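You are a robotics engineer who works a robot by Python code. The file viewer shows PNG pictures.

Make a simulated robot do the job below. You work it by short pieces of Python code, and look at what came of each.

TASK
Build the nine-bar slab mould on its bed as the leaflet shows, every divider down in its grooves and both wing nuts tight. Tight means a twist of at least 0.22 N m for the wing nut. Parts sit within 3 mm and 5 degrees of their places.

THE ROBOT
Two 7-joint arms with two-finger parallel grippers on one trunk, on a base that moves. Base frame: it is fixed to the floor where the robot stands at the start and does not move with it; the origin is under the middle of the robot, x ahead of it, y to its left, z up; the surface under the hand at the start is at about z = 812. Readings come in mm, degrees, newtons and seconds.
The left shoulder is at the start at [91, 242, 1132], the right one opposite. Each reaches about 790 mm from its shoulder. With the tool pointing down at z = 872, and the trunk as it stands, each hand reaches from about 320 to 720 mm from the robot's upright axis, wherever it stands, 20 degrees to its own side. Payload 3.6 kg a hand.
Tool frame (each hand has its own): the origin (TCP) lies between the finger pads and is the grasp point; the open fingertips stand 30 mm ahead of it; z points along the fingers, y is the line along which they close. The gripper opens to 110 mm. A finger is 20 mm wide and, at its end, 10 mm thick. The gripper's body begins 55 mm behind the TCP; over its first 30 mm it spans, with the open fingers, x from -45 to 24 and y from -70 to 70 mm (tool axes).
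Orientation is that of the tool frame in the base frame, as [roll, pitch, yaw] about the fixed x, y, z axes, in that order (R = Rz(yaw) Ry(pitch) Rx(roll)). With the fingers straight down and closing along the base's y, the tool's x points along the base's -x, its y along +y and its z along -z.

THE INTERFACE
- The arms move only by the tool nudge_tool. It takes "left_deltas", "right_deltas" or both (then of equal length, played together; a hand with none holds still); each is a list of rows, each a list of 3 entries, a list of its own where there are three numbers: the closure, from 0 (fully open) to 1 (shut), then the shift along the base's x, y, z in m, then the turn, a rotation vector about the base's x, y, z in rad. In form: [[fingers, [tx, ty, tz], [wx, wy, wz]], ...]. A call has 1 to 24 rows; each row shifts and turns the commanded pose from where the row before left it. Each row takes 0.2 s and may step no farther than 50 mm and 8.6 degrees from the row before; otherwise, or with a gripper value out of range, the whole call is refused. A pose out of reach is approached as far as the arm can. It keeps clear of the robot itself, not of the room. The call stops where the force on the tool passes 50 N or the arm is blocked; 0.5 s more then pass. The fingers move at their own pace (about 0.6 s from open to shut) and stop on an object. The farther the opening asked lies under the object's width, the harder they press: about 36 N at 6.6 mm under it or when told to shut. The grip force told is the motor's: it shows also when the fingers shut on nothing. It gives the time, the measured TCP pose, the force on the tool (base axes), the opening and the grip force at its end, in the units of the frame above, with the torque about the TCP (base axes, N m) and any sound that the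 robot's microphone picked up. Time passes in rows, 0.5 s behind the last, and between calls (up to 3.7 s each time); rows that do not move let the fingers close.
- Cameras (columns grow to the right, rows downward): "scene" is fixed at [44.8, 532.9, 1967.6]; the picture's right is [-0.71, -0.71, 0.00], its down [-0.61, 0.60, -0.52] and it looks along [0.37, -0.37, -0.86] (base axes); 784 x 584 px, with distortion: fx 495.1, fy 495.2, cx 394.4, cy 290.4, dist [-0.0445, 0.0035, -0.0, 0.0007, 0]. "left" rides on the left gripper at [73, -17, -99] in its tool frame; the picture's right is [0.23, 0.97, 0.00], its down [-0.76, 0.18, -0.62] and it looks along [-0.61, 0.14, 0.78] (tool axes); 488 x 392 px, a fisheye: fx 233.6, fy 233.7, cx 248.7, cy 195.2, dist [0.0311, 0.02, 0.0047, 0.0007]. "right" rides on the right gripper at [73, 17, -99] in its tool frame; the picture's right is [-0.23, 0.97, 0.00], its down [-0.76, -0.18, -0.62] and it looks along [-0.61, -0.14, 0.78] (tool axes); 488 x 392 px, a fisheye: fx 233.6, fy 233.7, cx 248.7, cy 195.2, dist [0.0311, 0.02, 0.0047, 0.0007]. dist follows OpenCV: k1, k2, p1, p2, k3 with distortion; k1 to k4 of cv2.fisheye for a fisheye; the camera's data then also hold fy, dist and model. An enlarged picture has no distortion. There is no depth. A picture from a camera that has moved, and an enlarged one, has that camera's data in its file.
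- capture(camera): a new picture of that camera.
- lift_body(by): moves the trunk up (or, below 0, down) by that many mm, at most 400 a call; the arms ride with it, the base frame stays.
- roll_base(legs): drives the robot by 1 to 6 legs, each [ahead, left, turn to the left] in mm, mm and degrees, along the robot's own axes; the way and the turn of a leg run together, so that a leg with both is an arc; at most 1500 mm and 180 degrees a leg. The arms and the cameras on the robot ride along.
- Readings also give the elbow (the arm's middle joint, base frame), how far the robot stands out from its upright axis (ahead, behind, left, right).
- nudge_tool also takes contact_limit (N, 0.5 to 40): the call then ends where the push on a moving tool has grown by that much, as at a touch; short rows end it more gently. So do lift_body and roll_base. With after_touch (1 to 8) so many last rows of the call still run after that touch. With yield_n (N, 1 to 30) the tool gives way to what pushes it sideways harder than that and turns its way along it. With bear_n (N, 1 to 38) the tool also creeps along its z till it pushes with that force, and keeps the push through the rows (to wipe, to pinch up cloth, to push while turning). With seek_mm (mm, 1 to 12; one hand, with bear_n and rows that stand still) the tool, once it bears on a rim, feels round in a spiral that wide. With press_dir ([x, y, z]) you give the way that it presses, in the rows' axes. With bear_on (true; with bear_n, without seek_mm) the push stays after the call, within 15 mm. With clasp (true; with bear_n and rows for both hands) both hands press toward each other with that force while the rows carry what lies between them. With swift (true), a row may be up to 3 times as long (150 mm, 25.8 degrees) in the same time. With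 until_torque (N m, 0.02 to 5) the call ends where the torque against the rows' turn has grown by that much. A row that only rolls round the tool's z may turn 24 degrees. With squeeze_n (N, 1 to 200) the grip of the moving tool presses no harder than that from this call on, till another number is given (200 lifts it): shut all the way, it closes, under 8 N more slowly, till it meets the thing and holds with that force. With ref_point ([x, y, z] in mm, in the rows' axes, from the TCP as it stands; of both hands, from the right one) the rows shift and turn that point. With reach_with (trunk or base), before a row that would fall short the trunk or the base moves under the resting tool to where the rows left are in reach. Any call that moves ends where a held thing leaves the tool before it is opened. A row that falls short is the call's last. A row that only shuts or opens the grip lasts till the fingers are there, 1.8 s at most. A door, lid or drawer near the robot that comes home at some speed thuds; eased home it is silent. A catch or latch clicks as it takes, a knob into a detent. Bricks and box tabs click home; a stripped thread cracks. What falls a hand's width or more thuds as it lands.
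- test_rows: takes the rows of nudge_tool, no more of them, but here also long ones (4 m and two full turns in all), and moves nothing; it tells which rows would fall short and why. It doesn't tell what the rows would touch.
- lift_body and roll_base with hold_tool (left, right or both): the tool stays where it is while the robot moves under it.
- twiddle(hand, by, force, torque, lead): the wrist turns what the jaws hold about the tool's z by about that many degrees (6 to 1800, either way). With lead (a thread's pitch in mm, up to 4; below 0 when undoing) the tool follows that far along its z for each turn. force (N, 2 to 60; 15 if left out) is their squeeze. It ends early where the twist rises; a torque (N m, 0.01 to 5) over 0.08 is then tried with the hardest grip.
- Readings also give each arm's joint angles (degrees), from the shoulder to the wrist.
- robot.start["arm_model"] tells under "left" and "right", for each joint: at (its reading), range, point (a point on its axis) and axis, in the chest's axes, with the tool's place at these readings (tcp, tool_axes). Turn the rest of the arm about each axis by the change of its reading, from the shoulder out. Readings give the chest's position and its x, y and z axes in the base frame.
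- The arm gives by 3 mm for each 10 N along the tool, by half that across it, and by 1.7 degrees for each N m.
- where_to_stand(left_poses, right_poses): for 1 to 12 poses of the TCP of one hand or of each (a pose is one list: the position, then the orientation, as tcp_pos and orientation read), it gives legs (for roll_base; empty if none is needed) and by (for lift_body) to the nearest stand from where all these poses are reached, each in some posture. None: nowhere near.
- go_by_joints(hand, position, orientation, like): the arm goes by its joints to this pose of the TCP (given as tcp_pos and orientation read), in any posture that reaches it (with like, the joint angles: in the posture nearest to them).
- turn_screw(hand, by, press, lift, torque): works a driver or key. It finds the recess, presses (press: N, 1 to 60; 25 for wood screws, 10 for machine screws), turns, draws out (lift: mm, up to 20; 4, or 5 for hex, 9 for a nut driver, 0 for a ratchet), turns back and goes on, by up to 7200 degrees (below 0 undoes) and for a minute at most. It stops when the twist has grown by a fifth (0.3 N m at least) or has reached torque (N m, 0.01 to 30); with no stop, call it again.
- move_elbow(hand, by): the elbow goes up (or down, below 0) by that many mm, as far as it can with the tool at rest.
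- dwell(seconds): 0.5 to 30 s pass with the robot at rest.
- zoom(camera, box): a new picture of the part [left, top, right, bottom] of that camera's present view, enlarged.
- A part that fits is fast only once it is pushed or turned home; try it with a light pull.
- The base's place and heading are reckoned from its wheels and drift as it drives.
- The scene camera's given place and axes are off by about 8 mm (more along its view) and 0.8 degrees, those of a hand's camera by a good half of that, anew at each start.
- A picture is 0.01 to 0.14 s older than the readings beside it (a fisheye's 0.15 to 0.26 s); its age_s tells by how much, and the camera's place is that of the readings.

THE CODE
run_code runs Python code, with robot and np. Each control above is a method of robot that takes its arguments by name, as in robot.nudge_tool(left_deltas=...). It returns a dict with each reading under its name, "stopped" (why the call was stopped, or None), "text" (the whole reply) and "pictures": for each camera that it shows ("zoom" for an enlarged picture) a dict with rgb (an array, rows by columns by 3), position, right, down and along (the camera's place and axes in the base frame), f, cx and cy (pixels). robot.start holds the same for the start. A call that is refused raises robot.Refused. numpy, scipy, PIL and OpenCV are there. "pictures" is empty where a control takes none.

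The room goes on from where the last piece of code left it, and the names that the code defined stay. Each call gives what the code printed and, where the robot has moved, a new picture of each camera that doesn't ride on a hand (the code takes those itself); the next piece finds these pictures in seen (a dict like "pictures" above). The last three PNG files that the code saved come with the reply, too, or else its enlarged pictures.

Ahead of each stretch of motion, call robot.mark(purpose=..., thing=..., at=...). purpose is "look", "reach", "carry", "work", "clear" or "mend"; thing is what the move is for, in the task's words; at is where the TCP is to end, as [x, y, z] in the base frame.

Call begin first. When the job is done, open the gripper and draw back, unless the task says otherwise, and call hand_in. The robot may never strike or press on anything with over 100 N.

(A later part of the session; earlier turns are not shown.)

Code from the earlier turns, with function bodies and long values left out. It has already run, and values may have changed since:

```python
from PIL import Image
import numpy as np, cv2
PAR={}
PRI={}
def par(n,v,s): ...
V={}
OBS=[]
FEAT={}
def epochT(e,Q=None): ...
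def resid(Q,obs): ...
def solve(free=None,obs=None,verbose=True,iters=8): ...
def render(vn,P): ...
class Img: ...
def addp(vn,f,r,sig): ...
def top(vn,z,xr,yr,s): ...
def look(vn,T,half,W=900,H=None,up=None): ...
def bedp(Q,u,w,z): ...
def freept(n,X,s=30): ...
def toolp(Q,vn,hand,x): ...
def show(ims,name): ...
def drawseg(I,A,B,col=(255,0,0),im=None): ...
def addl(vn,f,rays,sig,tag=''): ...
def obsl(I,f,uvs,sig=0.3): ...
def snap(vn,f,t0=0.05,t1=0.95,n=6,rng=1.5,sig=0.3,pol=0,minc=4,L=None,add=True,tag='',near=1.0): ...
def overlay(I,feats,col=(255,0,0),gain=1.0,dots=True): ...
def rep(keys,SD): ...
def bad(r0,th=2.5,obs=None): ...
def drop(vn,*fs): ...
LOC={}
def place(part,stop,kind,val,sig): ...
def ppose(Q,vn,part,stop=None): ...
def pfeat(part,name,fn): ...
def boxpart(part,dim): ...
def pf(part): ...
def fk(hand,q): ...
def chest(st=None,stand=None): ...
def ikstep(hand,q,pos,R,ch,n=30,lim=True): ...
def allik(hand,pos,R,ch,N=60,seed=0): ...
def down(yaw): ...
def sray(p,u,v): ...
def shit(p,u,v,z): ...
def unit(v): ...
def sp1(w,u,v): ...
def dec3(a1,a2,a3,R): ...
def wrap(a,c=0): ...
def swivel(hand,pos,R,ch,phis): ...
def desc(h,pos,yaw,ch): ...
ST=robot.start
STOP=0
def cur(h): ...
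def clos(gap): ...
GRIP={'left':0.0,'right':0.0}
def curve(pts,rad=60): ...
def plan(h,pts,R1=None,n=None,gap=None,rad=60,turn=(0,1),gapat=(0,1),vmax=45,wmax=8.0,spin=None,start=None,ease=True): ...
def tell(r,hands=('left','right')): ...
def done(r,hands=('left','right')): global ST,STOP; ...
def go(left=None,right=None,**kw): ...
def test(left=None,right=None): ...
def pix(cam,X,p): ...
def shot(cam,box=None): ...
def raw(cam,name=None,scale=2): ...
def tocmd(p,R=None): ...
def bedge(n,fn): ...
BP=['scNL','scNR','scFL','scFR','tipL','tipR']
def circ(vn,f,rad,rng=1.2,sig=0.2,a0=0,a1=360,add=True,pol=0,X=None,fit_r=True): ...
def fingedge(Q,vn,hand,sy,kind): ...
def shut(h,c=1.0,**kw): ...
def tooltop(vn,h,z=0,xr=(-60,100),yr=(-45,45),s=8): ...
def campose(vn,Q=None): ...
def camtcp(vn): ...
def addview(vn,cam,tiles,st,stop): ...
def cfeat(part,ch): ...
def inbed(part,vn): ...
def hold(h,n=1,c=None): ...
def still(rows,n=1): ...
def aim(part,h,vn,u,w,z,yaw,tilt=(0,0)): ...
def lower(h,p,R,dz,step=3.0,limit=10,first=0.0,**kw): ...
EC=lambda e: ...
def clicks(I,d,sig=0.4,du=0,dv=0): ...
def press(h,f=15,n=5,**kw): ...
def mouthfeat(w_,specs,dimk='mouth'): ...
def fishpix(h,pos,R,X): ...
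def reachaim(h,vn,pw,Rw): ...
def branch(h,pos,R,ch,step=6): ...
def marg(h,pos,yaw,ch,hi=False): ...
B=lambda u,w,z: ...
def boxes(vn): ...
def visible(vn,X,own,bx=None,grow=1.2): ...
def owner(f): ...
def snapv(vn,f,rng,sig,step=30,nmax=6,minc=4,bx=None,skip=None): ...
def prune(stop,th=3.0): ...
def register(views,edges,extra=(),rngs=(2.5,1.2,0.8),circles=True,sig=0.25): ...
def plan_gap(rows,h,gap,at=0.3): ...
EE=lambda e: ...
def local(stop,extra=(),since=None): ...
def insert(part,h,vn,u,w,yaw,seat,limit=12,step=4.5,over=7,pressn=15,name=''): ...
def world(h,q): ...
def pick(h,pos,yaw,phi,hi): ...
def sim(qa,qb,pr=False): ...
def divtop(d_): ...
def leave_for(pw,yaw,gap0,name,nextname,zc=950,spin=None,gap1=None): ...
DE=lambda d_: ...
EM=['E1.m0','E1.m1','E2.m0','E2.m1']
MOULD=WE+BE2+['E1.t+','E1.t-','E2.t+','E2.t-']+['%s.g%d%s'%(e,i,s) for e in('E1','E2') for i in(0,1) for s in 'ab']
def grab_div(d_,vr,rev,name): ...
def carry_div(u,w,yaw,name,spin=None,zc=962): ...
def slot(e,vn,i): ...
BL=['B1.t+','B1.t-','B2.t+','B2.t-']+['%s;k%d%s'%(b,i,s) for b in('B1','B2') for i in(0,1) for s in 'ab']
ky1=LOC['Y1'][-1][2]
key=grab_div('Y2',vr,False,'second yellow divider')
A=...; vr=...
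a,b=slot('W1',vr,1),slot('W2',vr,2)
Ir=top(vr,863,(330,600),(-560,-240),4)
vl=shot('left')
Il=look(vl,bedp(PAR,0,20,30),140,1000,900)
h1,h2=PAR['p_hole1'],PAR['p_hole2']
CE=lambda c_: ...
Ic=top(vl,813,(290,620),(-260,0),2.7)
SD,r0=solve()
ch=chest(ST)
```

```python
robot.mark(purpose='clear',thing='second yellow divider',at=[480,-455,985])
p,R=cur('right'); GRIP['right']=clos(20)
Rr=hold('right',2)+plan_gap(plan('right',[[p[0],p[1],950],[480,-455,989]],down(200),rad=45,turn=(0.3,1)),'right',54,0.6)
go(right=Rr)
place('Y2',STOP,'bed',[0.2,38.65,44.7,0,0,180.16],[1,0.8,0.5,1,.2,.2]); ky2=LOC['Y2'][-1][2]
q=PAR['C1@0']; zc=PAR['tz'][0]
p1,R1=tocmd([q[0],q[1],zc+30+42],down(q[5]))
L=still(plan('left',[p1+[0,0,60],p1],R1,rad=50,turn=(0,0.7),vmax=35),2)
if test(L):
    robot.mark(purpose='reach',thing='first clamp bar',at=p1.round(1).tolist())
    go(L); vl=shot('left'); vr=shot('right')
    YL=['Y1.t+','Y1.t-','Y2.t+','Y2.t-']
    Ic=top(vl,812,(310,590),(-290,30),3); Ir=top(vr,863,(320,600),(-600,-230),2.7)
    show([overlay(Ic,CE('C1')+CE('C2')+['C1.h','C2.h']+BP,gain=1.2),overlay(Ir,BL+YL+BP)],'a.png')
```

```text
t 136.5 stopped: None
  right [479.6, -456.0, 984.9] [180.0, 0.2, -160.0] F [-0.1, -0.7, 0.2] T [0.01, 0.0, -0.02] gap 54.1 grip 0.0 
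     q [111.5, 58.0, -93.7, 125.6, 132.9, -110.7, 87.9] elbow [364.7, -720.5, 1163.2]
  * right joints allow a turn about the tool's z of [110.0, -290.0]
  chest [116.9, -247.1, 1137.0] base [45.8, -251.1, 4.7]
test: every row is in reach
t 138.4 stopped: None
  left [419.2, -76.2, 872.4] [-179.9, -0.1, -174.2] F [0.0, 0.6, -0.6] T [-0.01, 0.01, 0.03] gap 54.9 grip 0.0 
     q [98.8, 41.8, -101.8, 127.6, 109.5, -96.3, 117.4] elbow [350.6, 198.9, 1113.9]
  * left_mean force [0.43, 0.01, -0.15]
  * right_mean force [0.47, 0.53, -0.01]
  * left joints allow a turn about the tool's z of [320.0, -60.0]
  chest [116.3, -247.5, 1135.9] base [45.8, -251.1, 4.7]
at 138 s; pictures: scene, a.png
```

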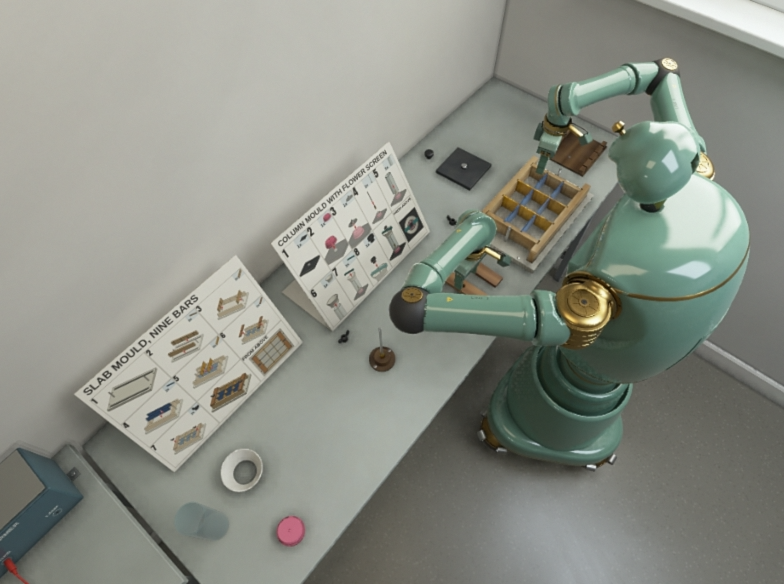

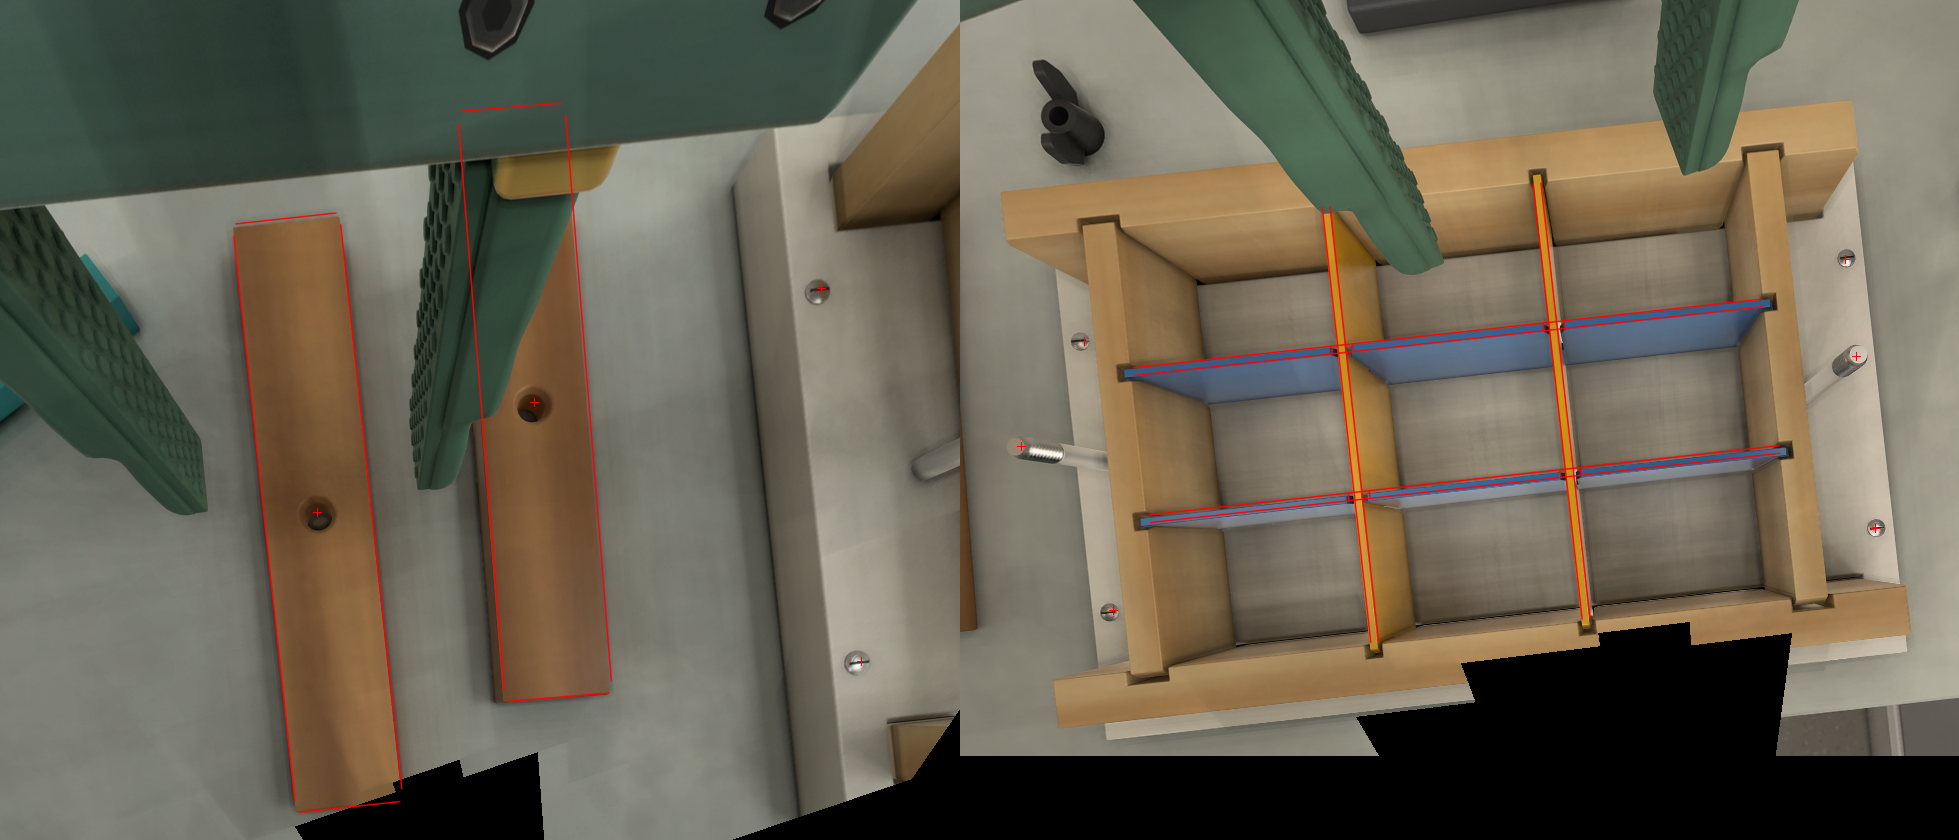

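```python
clicks(Ic,{'C1.h':(318,514),'C2.h':(534,404),'scFL':(817,292),'scNL':(856,663)},0.35); clicks(Ir,{'nutB':(1058,116),'tipL':(1018,447),'tipR':(1856,356)},0.35,du=960)
local(STOP)
SD=register([vl,vr],MOULD+BL+YL+CE('C1')+CE('C2'),[ky1,ky2],rngs=(1.2,0.8)); rep(['n_%d_left'%STOP,'n_%d_right'%STOP,ky1,ky2],SD)
def grab_bar(c_,h,vn,name,rev=False):
    q=PAR[c_+'@0']; p1,R1=reachaim(h,vn,[q[0],q[1],PAR['tz'][0]+30+2.5],down(q[5]-(180 if rev else 0)))
    robot.mark(purpose='reach',thing=name,at=p1.round(1).tolist())
    go(**{h:still(plan(h,[p1+[0,0,22],p1],R1,rad=15,vmax=15),1)+hold(h,1,1.0)})
    place(c_,STOP,h,[0,0,PAR['dC'][2]-32.5,0,0,180 if rev else 0],[3,0.5,2.5,0.7,0.6,0.4]); return '%s@%d'%(c_,STOP)
def carry_bar(h,w,yaw,name,zc=955):
    p,R=cur(h); p2,R2=tocmd(bedp(PAR,0,w,64.8+8+32.5),down(PAR['bed'][3]+yaw))
    Rr=still(plan(h,[[p[0],p[1],zc],[p2[0],p2[1],zc],p2],R2,rad=[50,25],turn=(0.2,0.85)),2)
    if not(33<ST[h+'_finger_gap']<38 and test(**{h:Rr})): print('NOT MOVED'); return False
    robot.mark(purpose='carry',thing=name,at=p2.round(1).tolist()); go(**{h:Rr}); return True
key=grab_bar('C1','left',vl,'first clamp bar')
if carry_bar('left',141.8,180,'first clamp bar'):
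    vl=shot('left'); vr=shot('right',(270,0,488,260))
    A=tooltop(vl,'left',-21,xr=(-70,110),yr=(-40,40),s=8); Ir=look(vr,bedp(PAR,0,142,65),125,1440,800)
    Image.fromarray(np.vstack([overlay(A,CE('C1')+['C1.h','tipL'],gain=1.2),overlay(Ir,CE('C1')+['C1.h','C1.b+','tipL']+EM)])).save('a.png')
```

```text
registered ['l55', 'r55'] points 186 dropped 0 rms 0.82
n_55_left [ 0.15 -0.19  0.99 -0.03  0.02  0.06] +- [0.2  0.15 0.26 0.11 0.11 0.05]
n_55_right [ 0.77  0.39 -1.55 -0.12  0.06 -0.05] +- [0.12 0.08 0.09 0.02 0.04 0.02]
Y1@48 [  0.4  -40.06  44.7    0.    -0.01 179.98] +- [1.   0.1  0.5  1.   0.2  0.08]
Y2@54 [  0.2   38.43  44.66   0.02  -0.04 180.05] +- [1.   0.22 0.49 0.99 0.19 0.11]
t 140.3 stopped: None
  left [421.0, -72.9, 833.5] [179.8, 0.1, -173.6] F [1.0, 1.0, 1.3] T [0.02, 0.0, -0.02] gap 35.5 grip 36.2 
     q [93.3, 41.6, -103.6, 125.2, 101.9, -93.8, 116.0] elbow [349.0, 197.5, 1089.7]
  * left_mean force [-0.13, -0.32, 0.29]
  * right_mean force [-0.27, -0.35, 0.39]
  * left joints allow a turn about the tool's z of [290.0, -60.0]
  chest [116.1, -247.6, 1136.0] base [45.8, -251.2, 4.7]
test: every row is in reach
t 142.6 stopped: None
  left [431.4, -271.8, 923.6] [-179.7, 0.2, -173.6] F [-0.6, -0.1, -1.2] T [-0.03, 0.02, 0.02] gap 35.5 grip 36.1 
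     q [106.6, 4.6, -99.0, 105.1, 121.8, -95.9, 130.8] elbow [429.1, 18.2, 1156.7]
  * left_mean force [-0.05, -0.22, -0.75]
  * right_mean force [0.26, 0.26, 0.17]
  * left joints allow a turn about the tool's z of [340.0, -90.0]
  chest [116.1, -248.1, 1138.8] base [45.8, -251.1, 4.7]
at 143 s; pictures: scene, a.png
```

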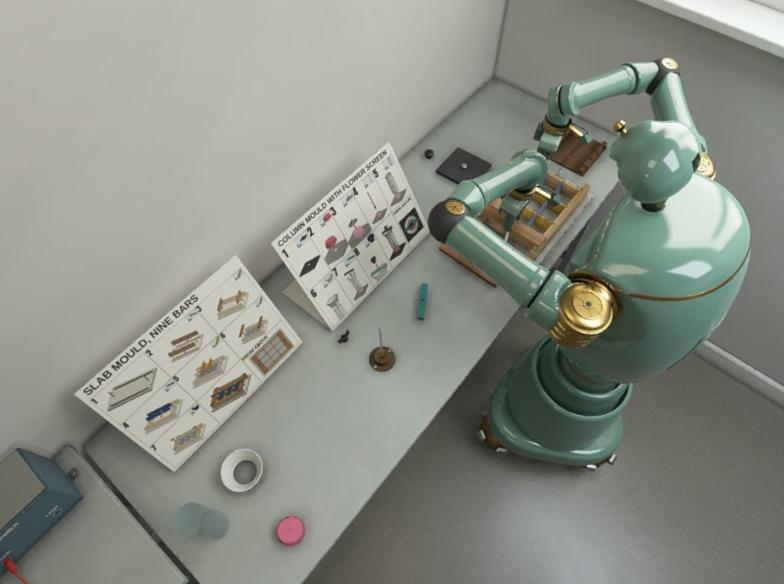

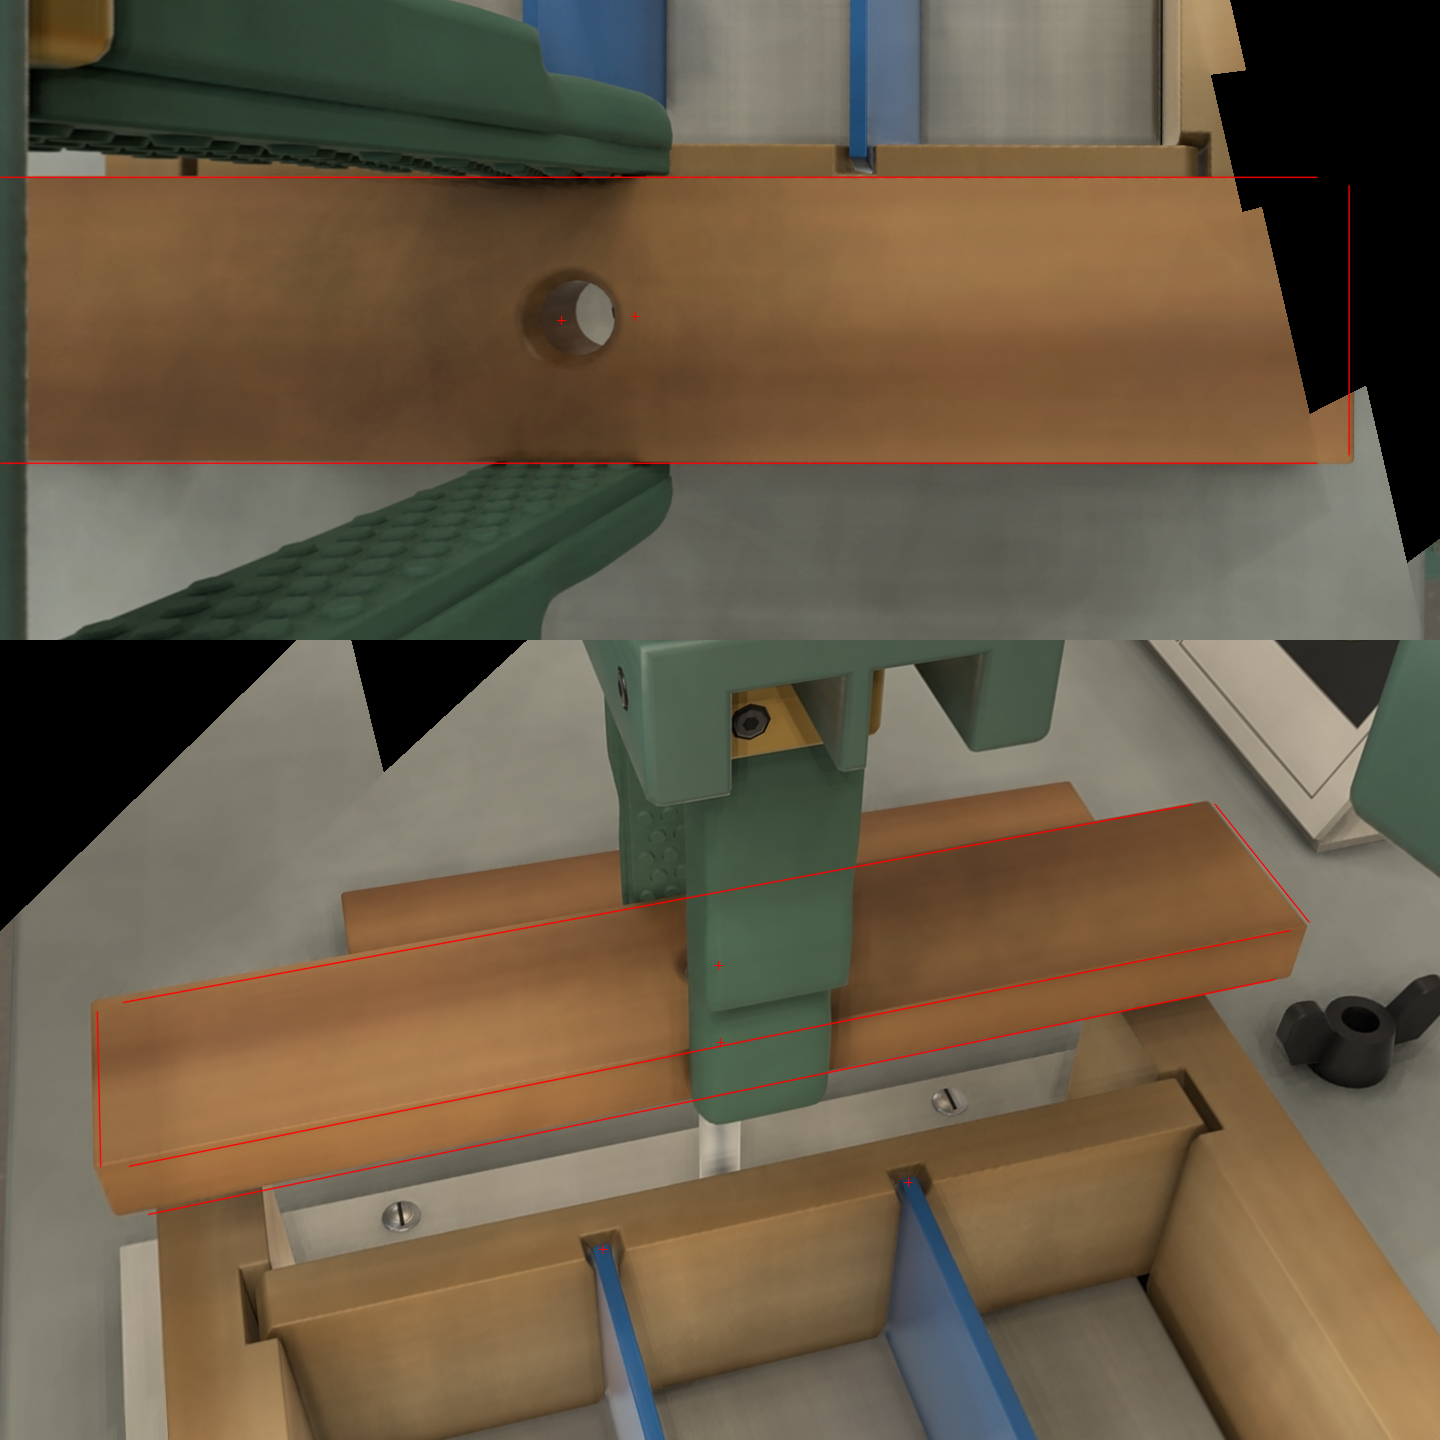

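```python
clicks(A,{'C1.h':(570,317)},0.5)
print([k for k in ['C1.c++','C1.c+-','C1.c-+','C1.c--']])
for f in ['C1.c++','C1.c+-','C1.c-+','C1.c--','scNL','scFL','C1.h','tipL']:
    try: print(f, Ir.pred(f) if hasattr(Ir,'pred') else None)
    except Exception as e: print(f,e)
print([m for m in dir(Ir) if not m.startswith('_')])
print(inbed('C1',vl))
import subprocess; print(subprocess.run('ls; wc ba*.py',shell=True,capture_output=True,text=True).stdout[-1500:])
```

```text
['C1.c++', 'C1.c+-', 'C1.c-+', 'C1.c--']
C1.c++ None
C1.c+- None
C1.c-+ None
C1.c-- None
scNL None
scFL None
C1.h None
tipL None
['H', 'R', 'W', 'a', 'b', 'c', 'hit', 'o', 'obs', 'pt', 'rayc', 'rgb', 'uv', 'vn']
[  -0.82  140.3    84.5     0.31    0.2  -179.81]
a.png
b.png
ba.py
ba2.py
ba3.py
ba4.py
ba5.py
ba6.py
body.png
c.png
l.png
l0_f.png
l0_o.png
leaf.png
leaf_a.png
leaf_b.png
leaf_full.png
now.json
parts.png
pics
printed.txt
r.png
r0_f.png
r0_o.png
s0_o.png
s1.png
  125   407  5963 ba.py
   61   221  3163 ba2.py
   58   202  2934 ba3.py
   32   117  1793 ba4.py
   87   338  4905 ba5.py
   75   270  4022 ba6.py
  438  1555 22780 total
at 143 s; pictures: none, as the robot has not moved
```

```python
for f in ['C1.c++','C1.c+-','C1.c-+','C1.c--','scNL','scFL','C1.h','tipL']:
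    print(f, (Ir.uv(FEAT[f](PAR,vr))+[0,640]).round(0), A.uv(FEAT[f](PAR,vl)).round(0))
show([np.vstack([np.pad(overlay(A,CE('C1')+['C1.h','tipL']),((0,0),(0,max(0,Ir.W-A.W)),(0,0))),np.pad(overlay(Ir,CE('C1')+['C1.h','tipL','scNL','scFL']+MOULD),((0,0),(0,max(0,A.W-Ir.W)),(0,0)))])],'a.png')
```

```text
C1.c++ [ 100. 1172.] [1349.  177.]
C1.c+- [  97. 1007.] [1349.  463.]
C1.c-+ [1312.  926.] [-226.  177.]
C1.c-- [1212.  800.] [-226.  463.]
scNL [ 403. 1221.] [1065.  416.]
scFL [ 950. 1106.] [510. 413.]
C1.h [718. 965.] [561. 320.]
tipL [ 720. 1042.] [635. 316.]
at 143 s; pictures: a.png
```

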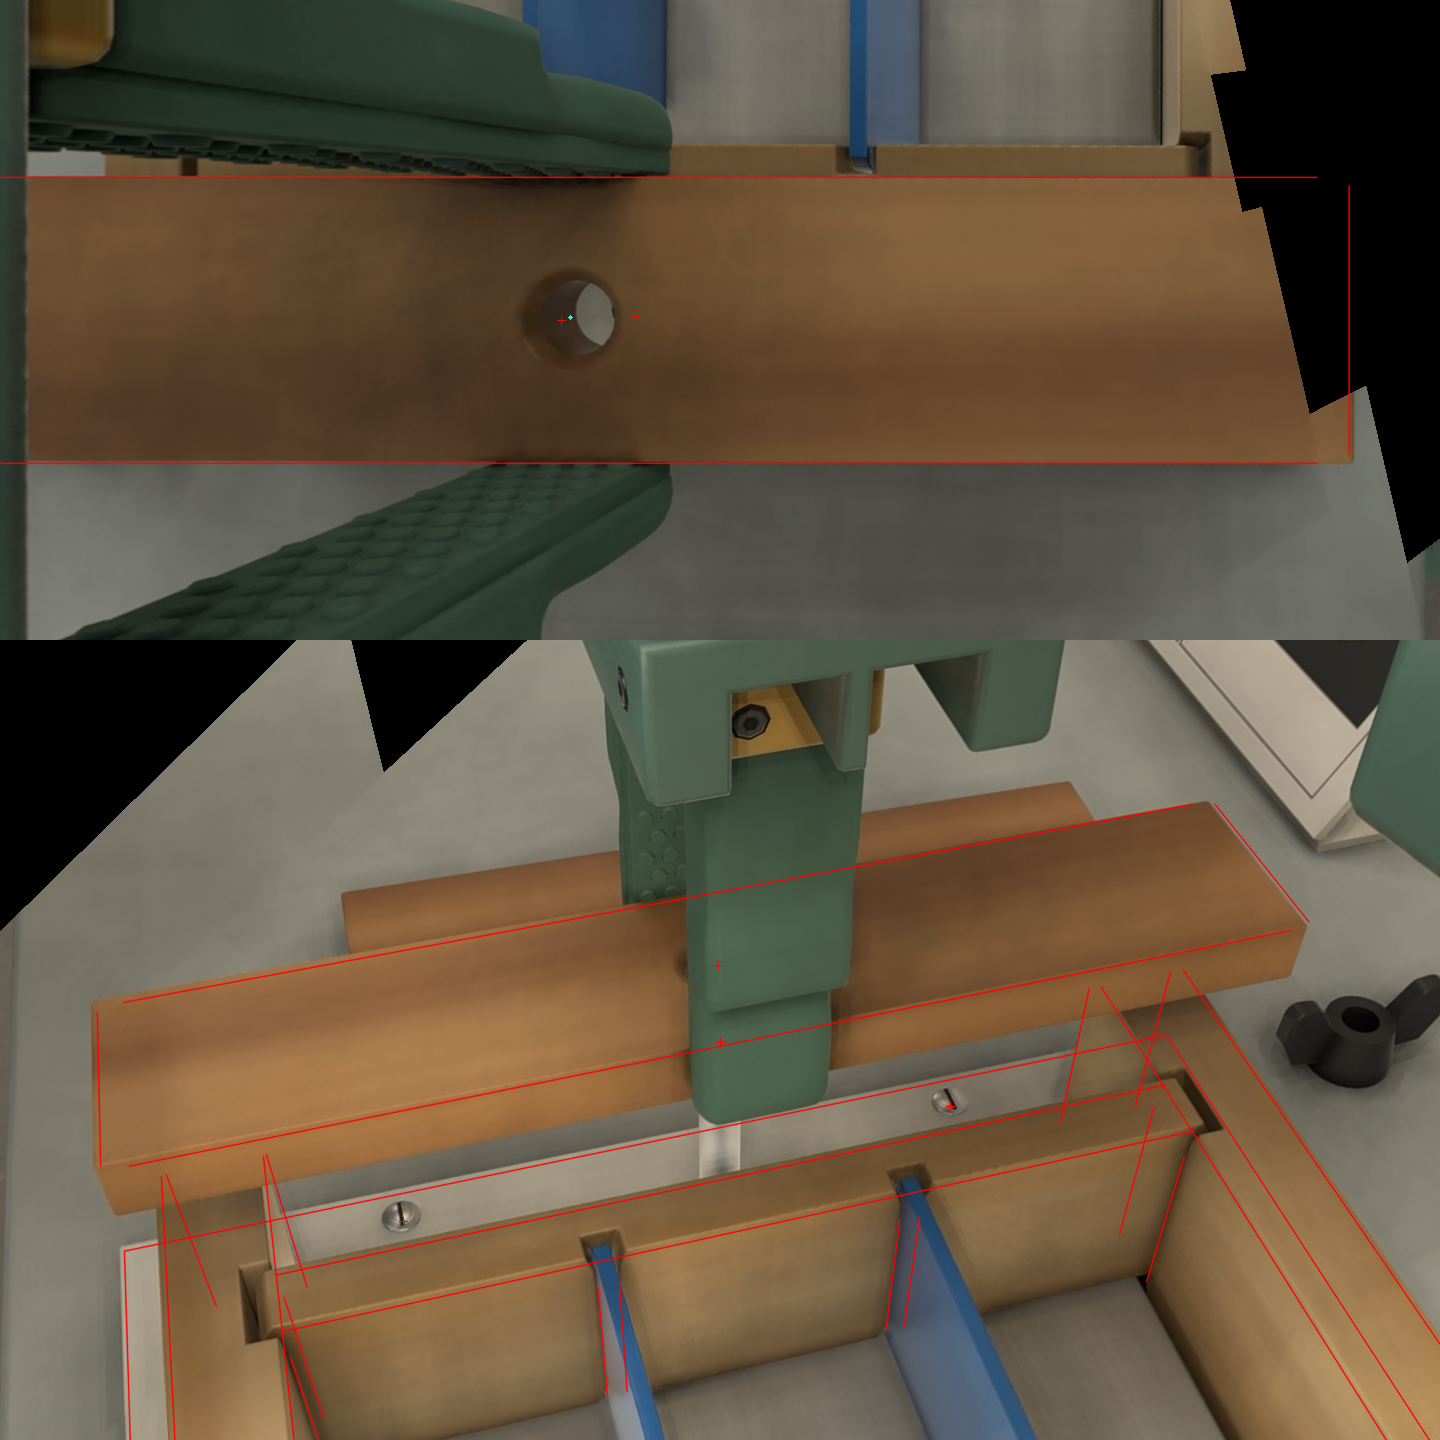

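```python
clicks(Ir,{'C1.c+-':(92,1002),'C1.c++':(96,1168),'C1.c--':(1208,801),'C1.c-+':(1306,924)},0.6,dv=640)
clicks(Ir,{'scNL':(401,1216),'scFL':(949,1102)},0.35,dv=640)
obsl(A,'C1.e+',[(1354,400),(1354,450)])
SD,r0=local(STOP,[key])
SD=register([vl,vr],MOULD+BL+YL+CE('C1'),[key],rngs=(1.5,1.0,0.8))
rep([key],SD); print(inbed('C1',vl), inbed('C1',vr))
show([np.vstack([overlay(A,CE('C1')+['C1.h','tipL']+MOULD),overlay(Ir,CE('C1')+['C1.h','tipL','scNL','scFL']+MOULD)])],'a.png')
```

```text
registered ['l57', 'r57'] points 167 dropped 0 rms 0.84
C1@56 [  0.92   0.08 -22.54  -0.54   0.21  -0.19] +- [0.22 0.14 0.29 0.36 0.21 0.16]
[ -0.8  141.61  82.73  -0.22   0.02 179.92] [ -0.8  141.61  82.73  -0.22   0.02 179.92]
at 143 s; pictures: a.png
```

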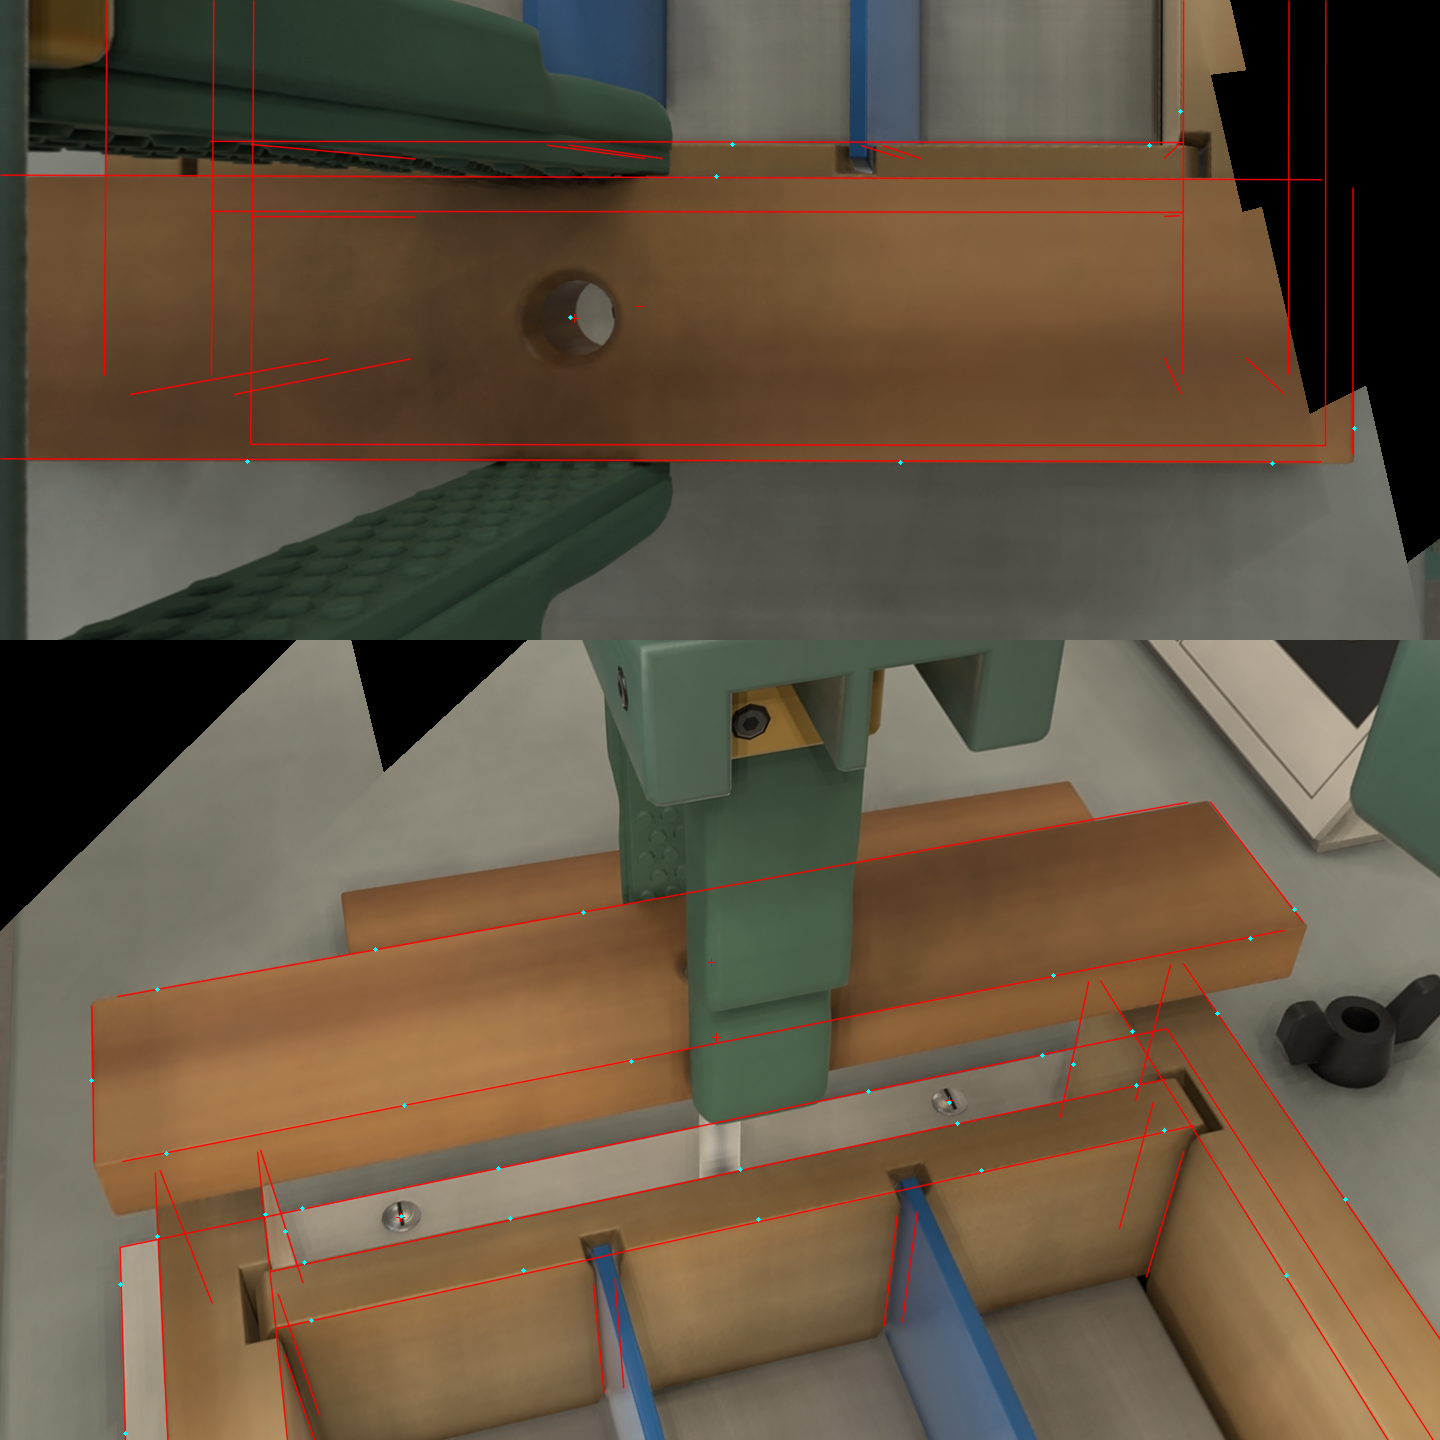

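```python
insert('C1','left',vl,-0.2,141.8,180,56.5,limit=8,pressn=0,name='first clamp bar')
vl,vr=shot('left'),shot('right')
SD=register([vl,vr],MOULD+BL+YL+CE('C1'),[key])
print(inbed('C1',vl))
A=tooltop(vl,'left',-22.5,(-70,110),(-40,40),8); Ir=look(vr,bedp(PAR,0,141.8,55),120,1440,800)
show([np.vstack([overlay(A,CE('C1')+['C1.h','tipL']),overlay(Ir,CE('C1')+['C1.h','tipL','scNL','scFL'])])],'a.png')
```

```text
t 145.1 stopped: stopped in row 9 (left hand): the force on the tool changed by as much as was asked; the commanded pose now lies on the row's line, as far along as the tool got
  left [431.3, -269.9, 896.0] [-179.7, 0.3, -173.6] F [1.5, 0.6, 1.7] T [0.04, 0.01, -0.01] gap 35.5 grip 36.3 
     q [103.6, 4.3, -101.0, 104.6, 117.6, -94.1, 130.2] elbow [428.5, 15.2, 1144.0]
  * left joints allow a turn about the tool's z of [330.0, -90.0]
  * stopped in row 9 (left hand) the force on the tool changed by as much as was asked; the commanded pose now lies on the row's line, as far along as the tool got
  chest [115.9, -247.9, 1138.8] base [45.8, -251.1, 4.7]
  went down 27.6
top now about 55.1 seat 56.5
registered ['l58', 'r58'] points 344 dropped 1 rms 0.87
[  0.3  141.83  56.69  -0.16  -0.13 179.96]
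at 145 s; pictures: scene, a.png
```

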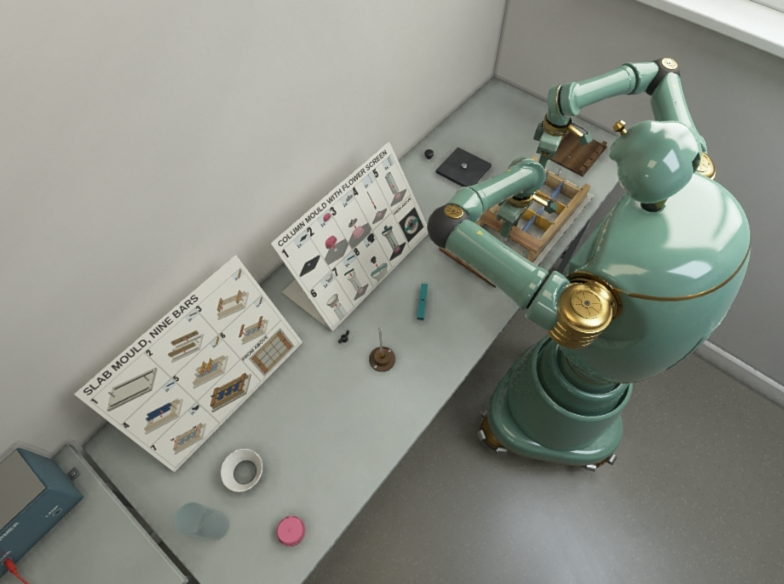

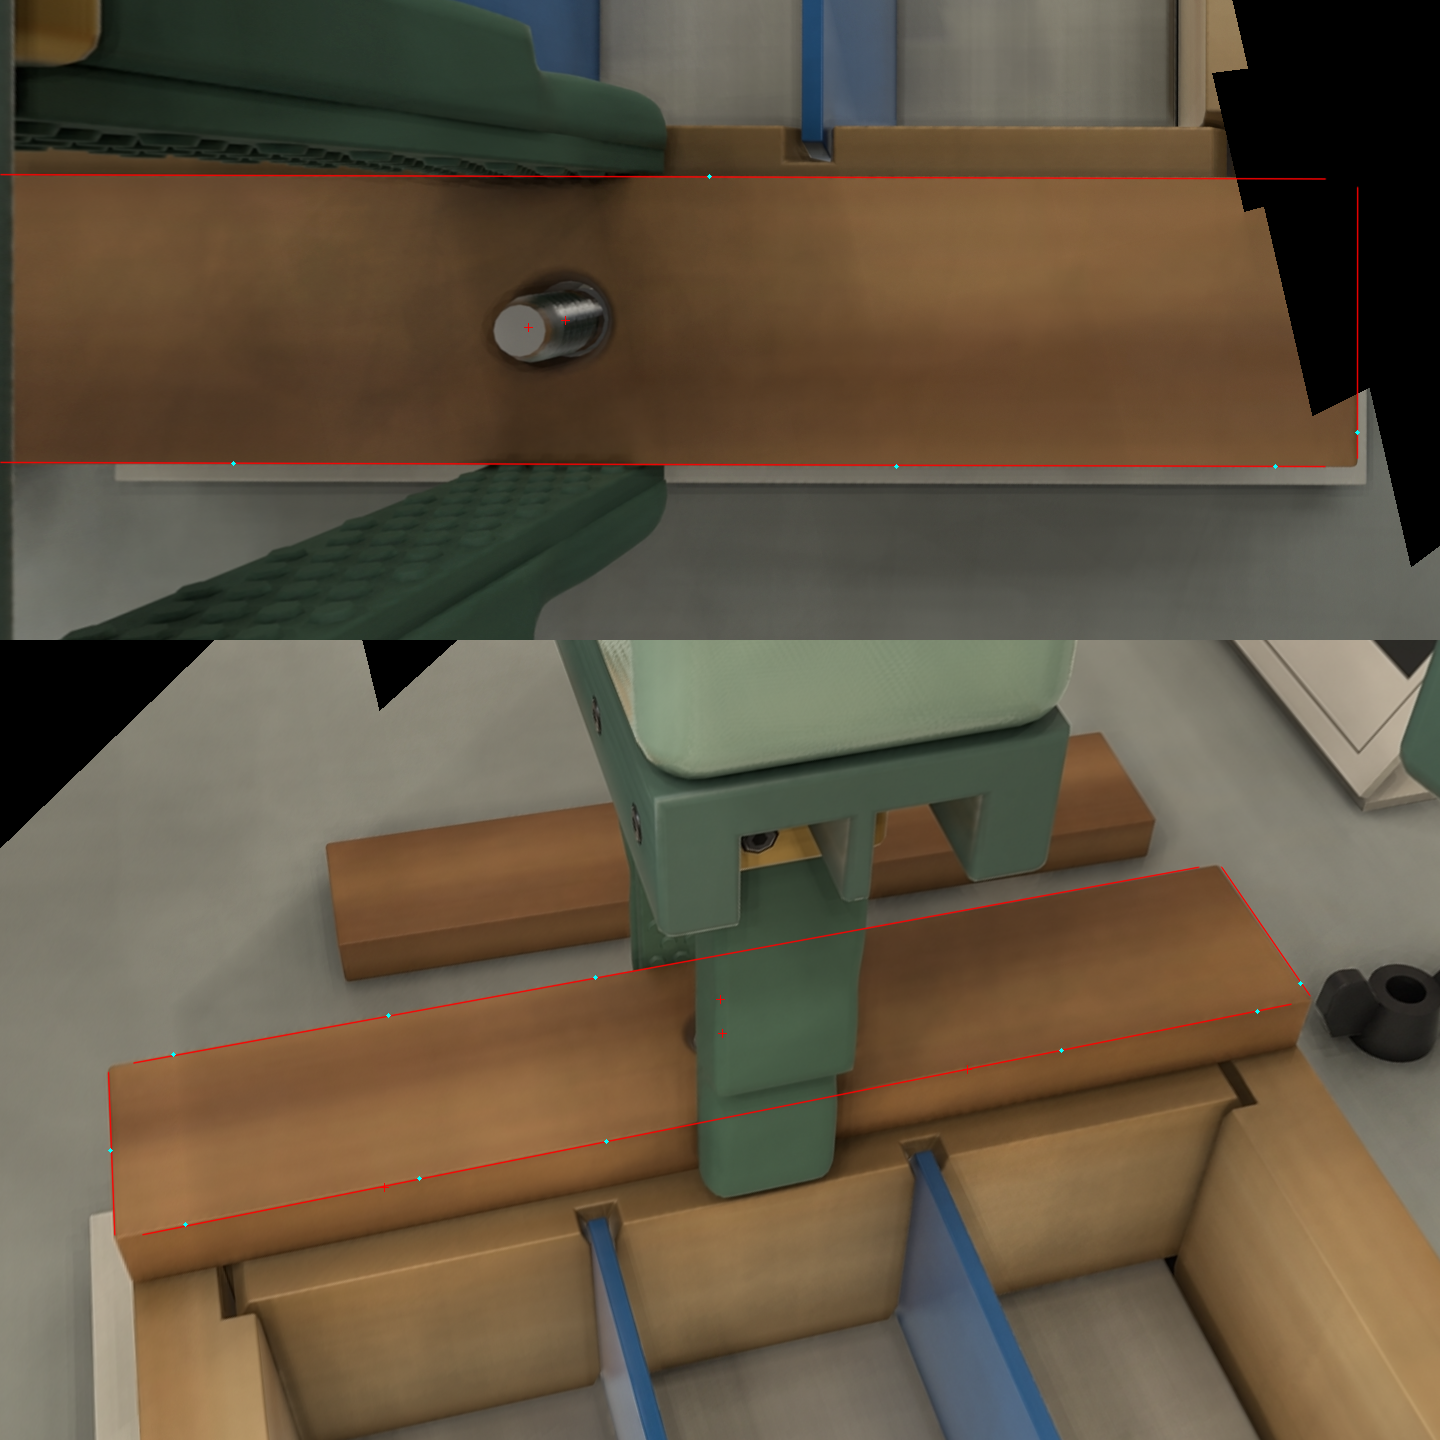

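```python
print(PAR['p_nutA'],PAR['p_nutB'],PAR['bedd'])
I1=look(vr,PAR['p_nutB'],32,800,600); I2=look(vl,bedp(PAR,0,141.8,61),12,800,600)
pr=robot.capture(camera='right')['pictures']['right']; uv=pix('right',tocmd(PAR['p_nutB']),pr); print(uv)
z1=robot.zoom(camera='right',box=[int(uv[0]-40),int(uv[1]-33),int(uv[0]+40),int(uv[1]+33)])['pictures']['zoom']['rgb']
show([np.clip(I1.rgb*1.8,0,255).astype(np.uint8),I2.rgb],'a.png')
Image.fromarray(np.clip(z1*1.8,0,255).astype(np.uint8)).save('b.png')
```

```text
[532.15 258.63 813.52] [ 591.23 -223.13  813.28] [115.78 177.68  89.89 161.67  10.69 169.84  59.98 141.82  64.78]
[382.77 195.25]
at 145 s; pictures: a.png, b.png
```

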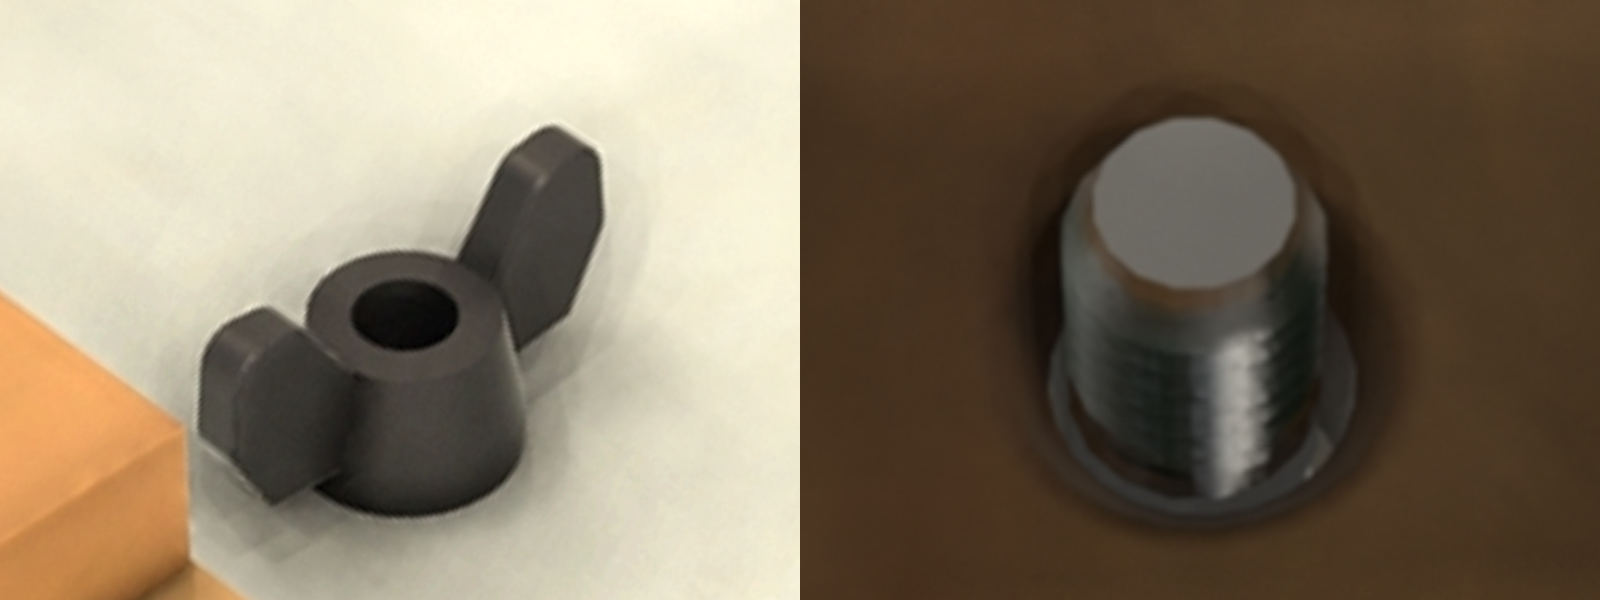

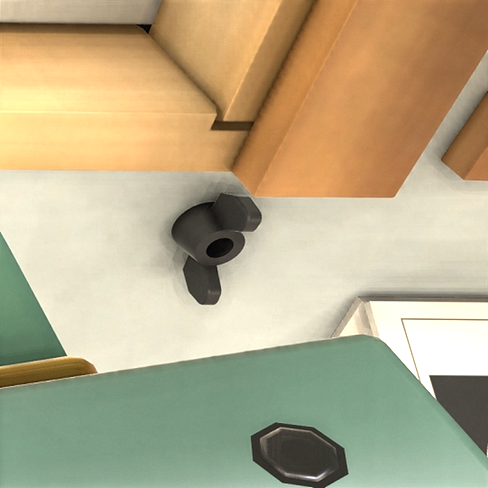

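```python
z1=robot.zoom(camera='scene',box=[290,275,420,385])['pictures']['zoom']['rgb']
z2=robot.zoom(camera='scene',box=[324,322,364,352])['pictures']['zoom']['rgb']
show([z1,z2],'a.png')
print([v for v in V if v.startswith('s')], [(o['v']) for o in OBS if o['f']=='nutA'])
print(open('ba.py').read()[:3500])
```

```text
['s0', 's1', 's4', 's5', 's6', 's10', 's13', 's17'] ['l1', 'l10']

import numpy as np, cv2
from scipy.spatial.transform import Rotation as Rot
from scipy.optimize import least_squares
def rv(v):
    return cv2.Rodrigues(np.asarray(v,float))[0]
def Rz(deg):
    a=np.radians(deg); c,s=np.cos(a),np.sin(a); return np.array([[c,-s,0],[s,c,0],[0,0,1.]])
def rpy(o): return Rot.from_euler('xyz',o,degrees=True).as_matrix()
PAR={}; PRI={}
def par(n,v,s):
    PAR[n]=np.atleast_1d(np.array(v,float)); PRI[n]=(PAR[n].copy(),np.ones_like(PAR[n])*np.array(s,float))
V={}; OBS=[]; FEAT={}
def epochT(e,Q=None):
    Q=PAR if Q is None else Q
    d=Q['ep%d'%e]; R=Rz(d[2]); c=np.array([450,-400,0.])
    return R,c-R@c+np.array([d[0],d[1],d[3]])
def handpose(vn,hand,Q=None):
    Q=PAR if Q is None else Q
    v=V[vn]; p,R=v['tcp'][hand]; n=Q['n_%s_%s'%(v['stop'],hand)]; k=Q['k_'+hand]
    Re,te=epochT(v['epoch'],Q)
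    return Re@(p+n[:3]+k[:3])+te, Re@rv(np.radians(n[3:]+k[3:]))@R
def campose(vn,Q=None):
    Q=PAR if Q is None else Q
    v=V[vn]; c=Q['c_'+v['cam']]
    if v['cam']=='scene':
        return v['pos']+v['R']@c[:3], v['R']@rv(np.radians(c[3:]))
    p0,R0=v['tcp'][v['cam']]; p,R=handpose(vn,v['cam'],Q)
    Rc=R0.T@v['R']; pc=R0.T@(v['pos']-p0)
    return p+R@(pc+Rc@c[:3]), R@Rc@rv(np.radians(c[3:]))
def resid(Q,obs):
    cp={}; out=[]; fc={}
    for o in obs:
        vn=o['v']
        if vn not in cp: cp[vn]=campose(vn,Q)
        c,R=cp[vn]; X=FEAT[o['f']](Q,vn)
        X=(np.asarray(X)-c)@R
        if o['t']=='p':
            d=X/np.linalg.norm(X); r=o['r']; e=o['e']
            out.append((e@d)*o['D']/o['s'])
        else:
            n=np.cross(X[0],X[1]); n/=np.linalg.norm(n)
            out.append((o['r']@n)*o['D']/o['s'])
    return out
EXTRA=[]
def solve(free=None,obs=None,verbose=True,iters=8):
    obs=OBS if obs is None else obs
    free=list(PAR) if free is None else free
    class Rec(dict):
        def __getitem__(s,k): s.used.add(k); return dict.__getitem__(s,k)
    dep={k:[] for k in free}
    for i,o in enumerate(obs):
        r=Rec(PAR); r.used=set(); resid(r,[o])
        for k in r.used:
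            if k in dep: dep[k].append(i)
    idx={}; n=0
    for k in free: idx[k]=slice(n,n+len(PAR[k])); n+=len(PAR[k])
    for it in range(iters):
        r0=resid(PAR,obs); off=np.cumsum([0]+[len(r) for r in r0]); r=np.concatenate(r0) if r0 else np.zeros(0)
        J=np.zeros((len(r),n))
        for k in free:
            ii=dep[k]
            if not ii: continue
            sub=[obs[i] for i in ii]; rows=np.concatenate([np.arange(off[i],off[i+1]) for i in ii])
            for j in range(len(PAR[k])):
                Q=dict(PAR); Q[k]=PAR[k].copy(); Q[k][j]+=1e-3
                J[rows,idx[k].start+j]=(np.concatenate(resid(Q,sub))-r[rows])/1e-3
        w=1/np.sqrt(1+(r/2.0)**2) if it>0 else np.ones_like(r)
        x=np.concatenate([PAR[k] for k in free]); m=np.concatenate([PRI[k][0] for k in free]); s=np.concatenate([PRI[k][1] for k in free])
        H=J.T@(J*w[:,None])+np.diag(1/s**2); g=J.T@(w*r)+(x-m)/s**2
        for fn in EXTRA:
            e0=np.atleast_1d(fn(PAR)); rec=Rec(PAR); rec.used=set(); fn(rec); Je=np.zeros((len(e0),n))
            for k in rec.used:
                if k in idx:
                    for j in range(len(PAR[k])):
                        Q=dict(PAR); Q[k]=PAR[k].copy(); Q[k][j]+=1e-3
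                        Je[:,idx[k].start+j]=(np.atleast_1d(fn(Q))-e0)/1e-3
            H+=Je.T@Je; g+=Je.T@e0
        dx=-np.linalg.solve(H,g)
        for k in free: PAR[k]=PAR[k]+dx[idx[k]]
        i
at 145 s; pictures: a.png
```

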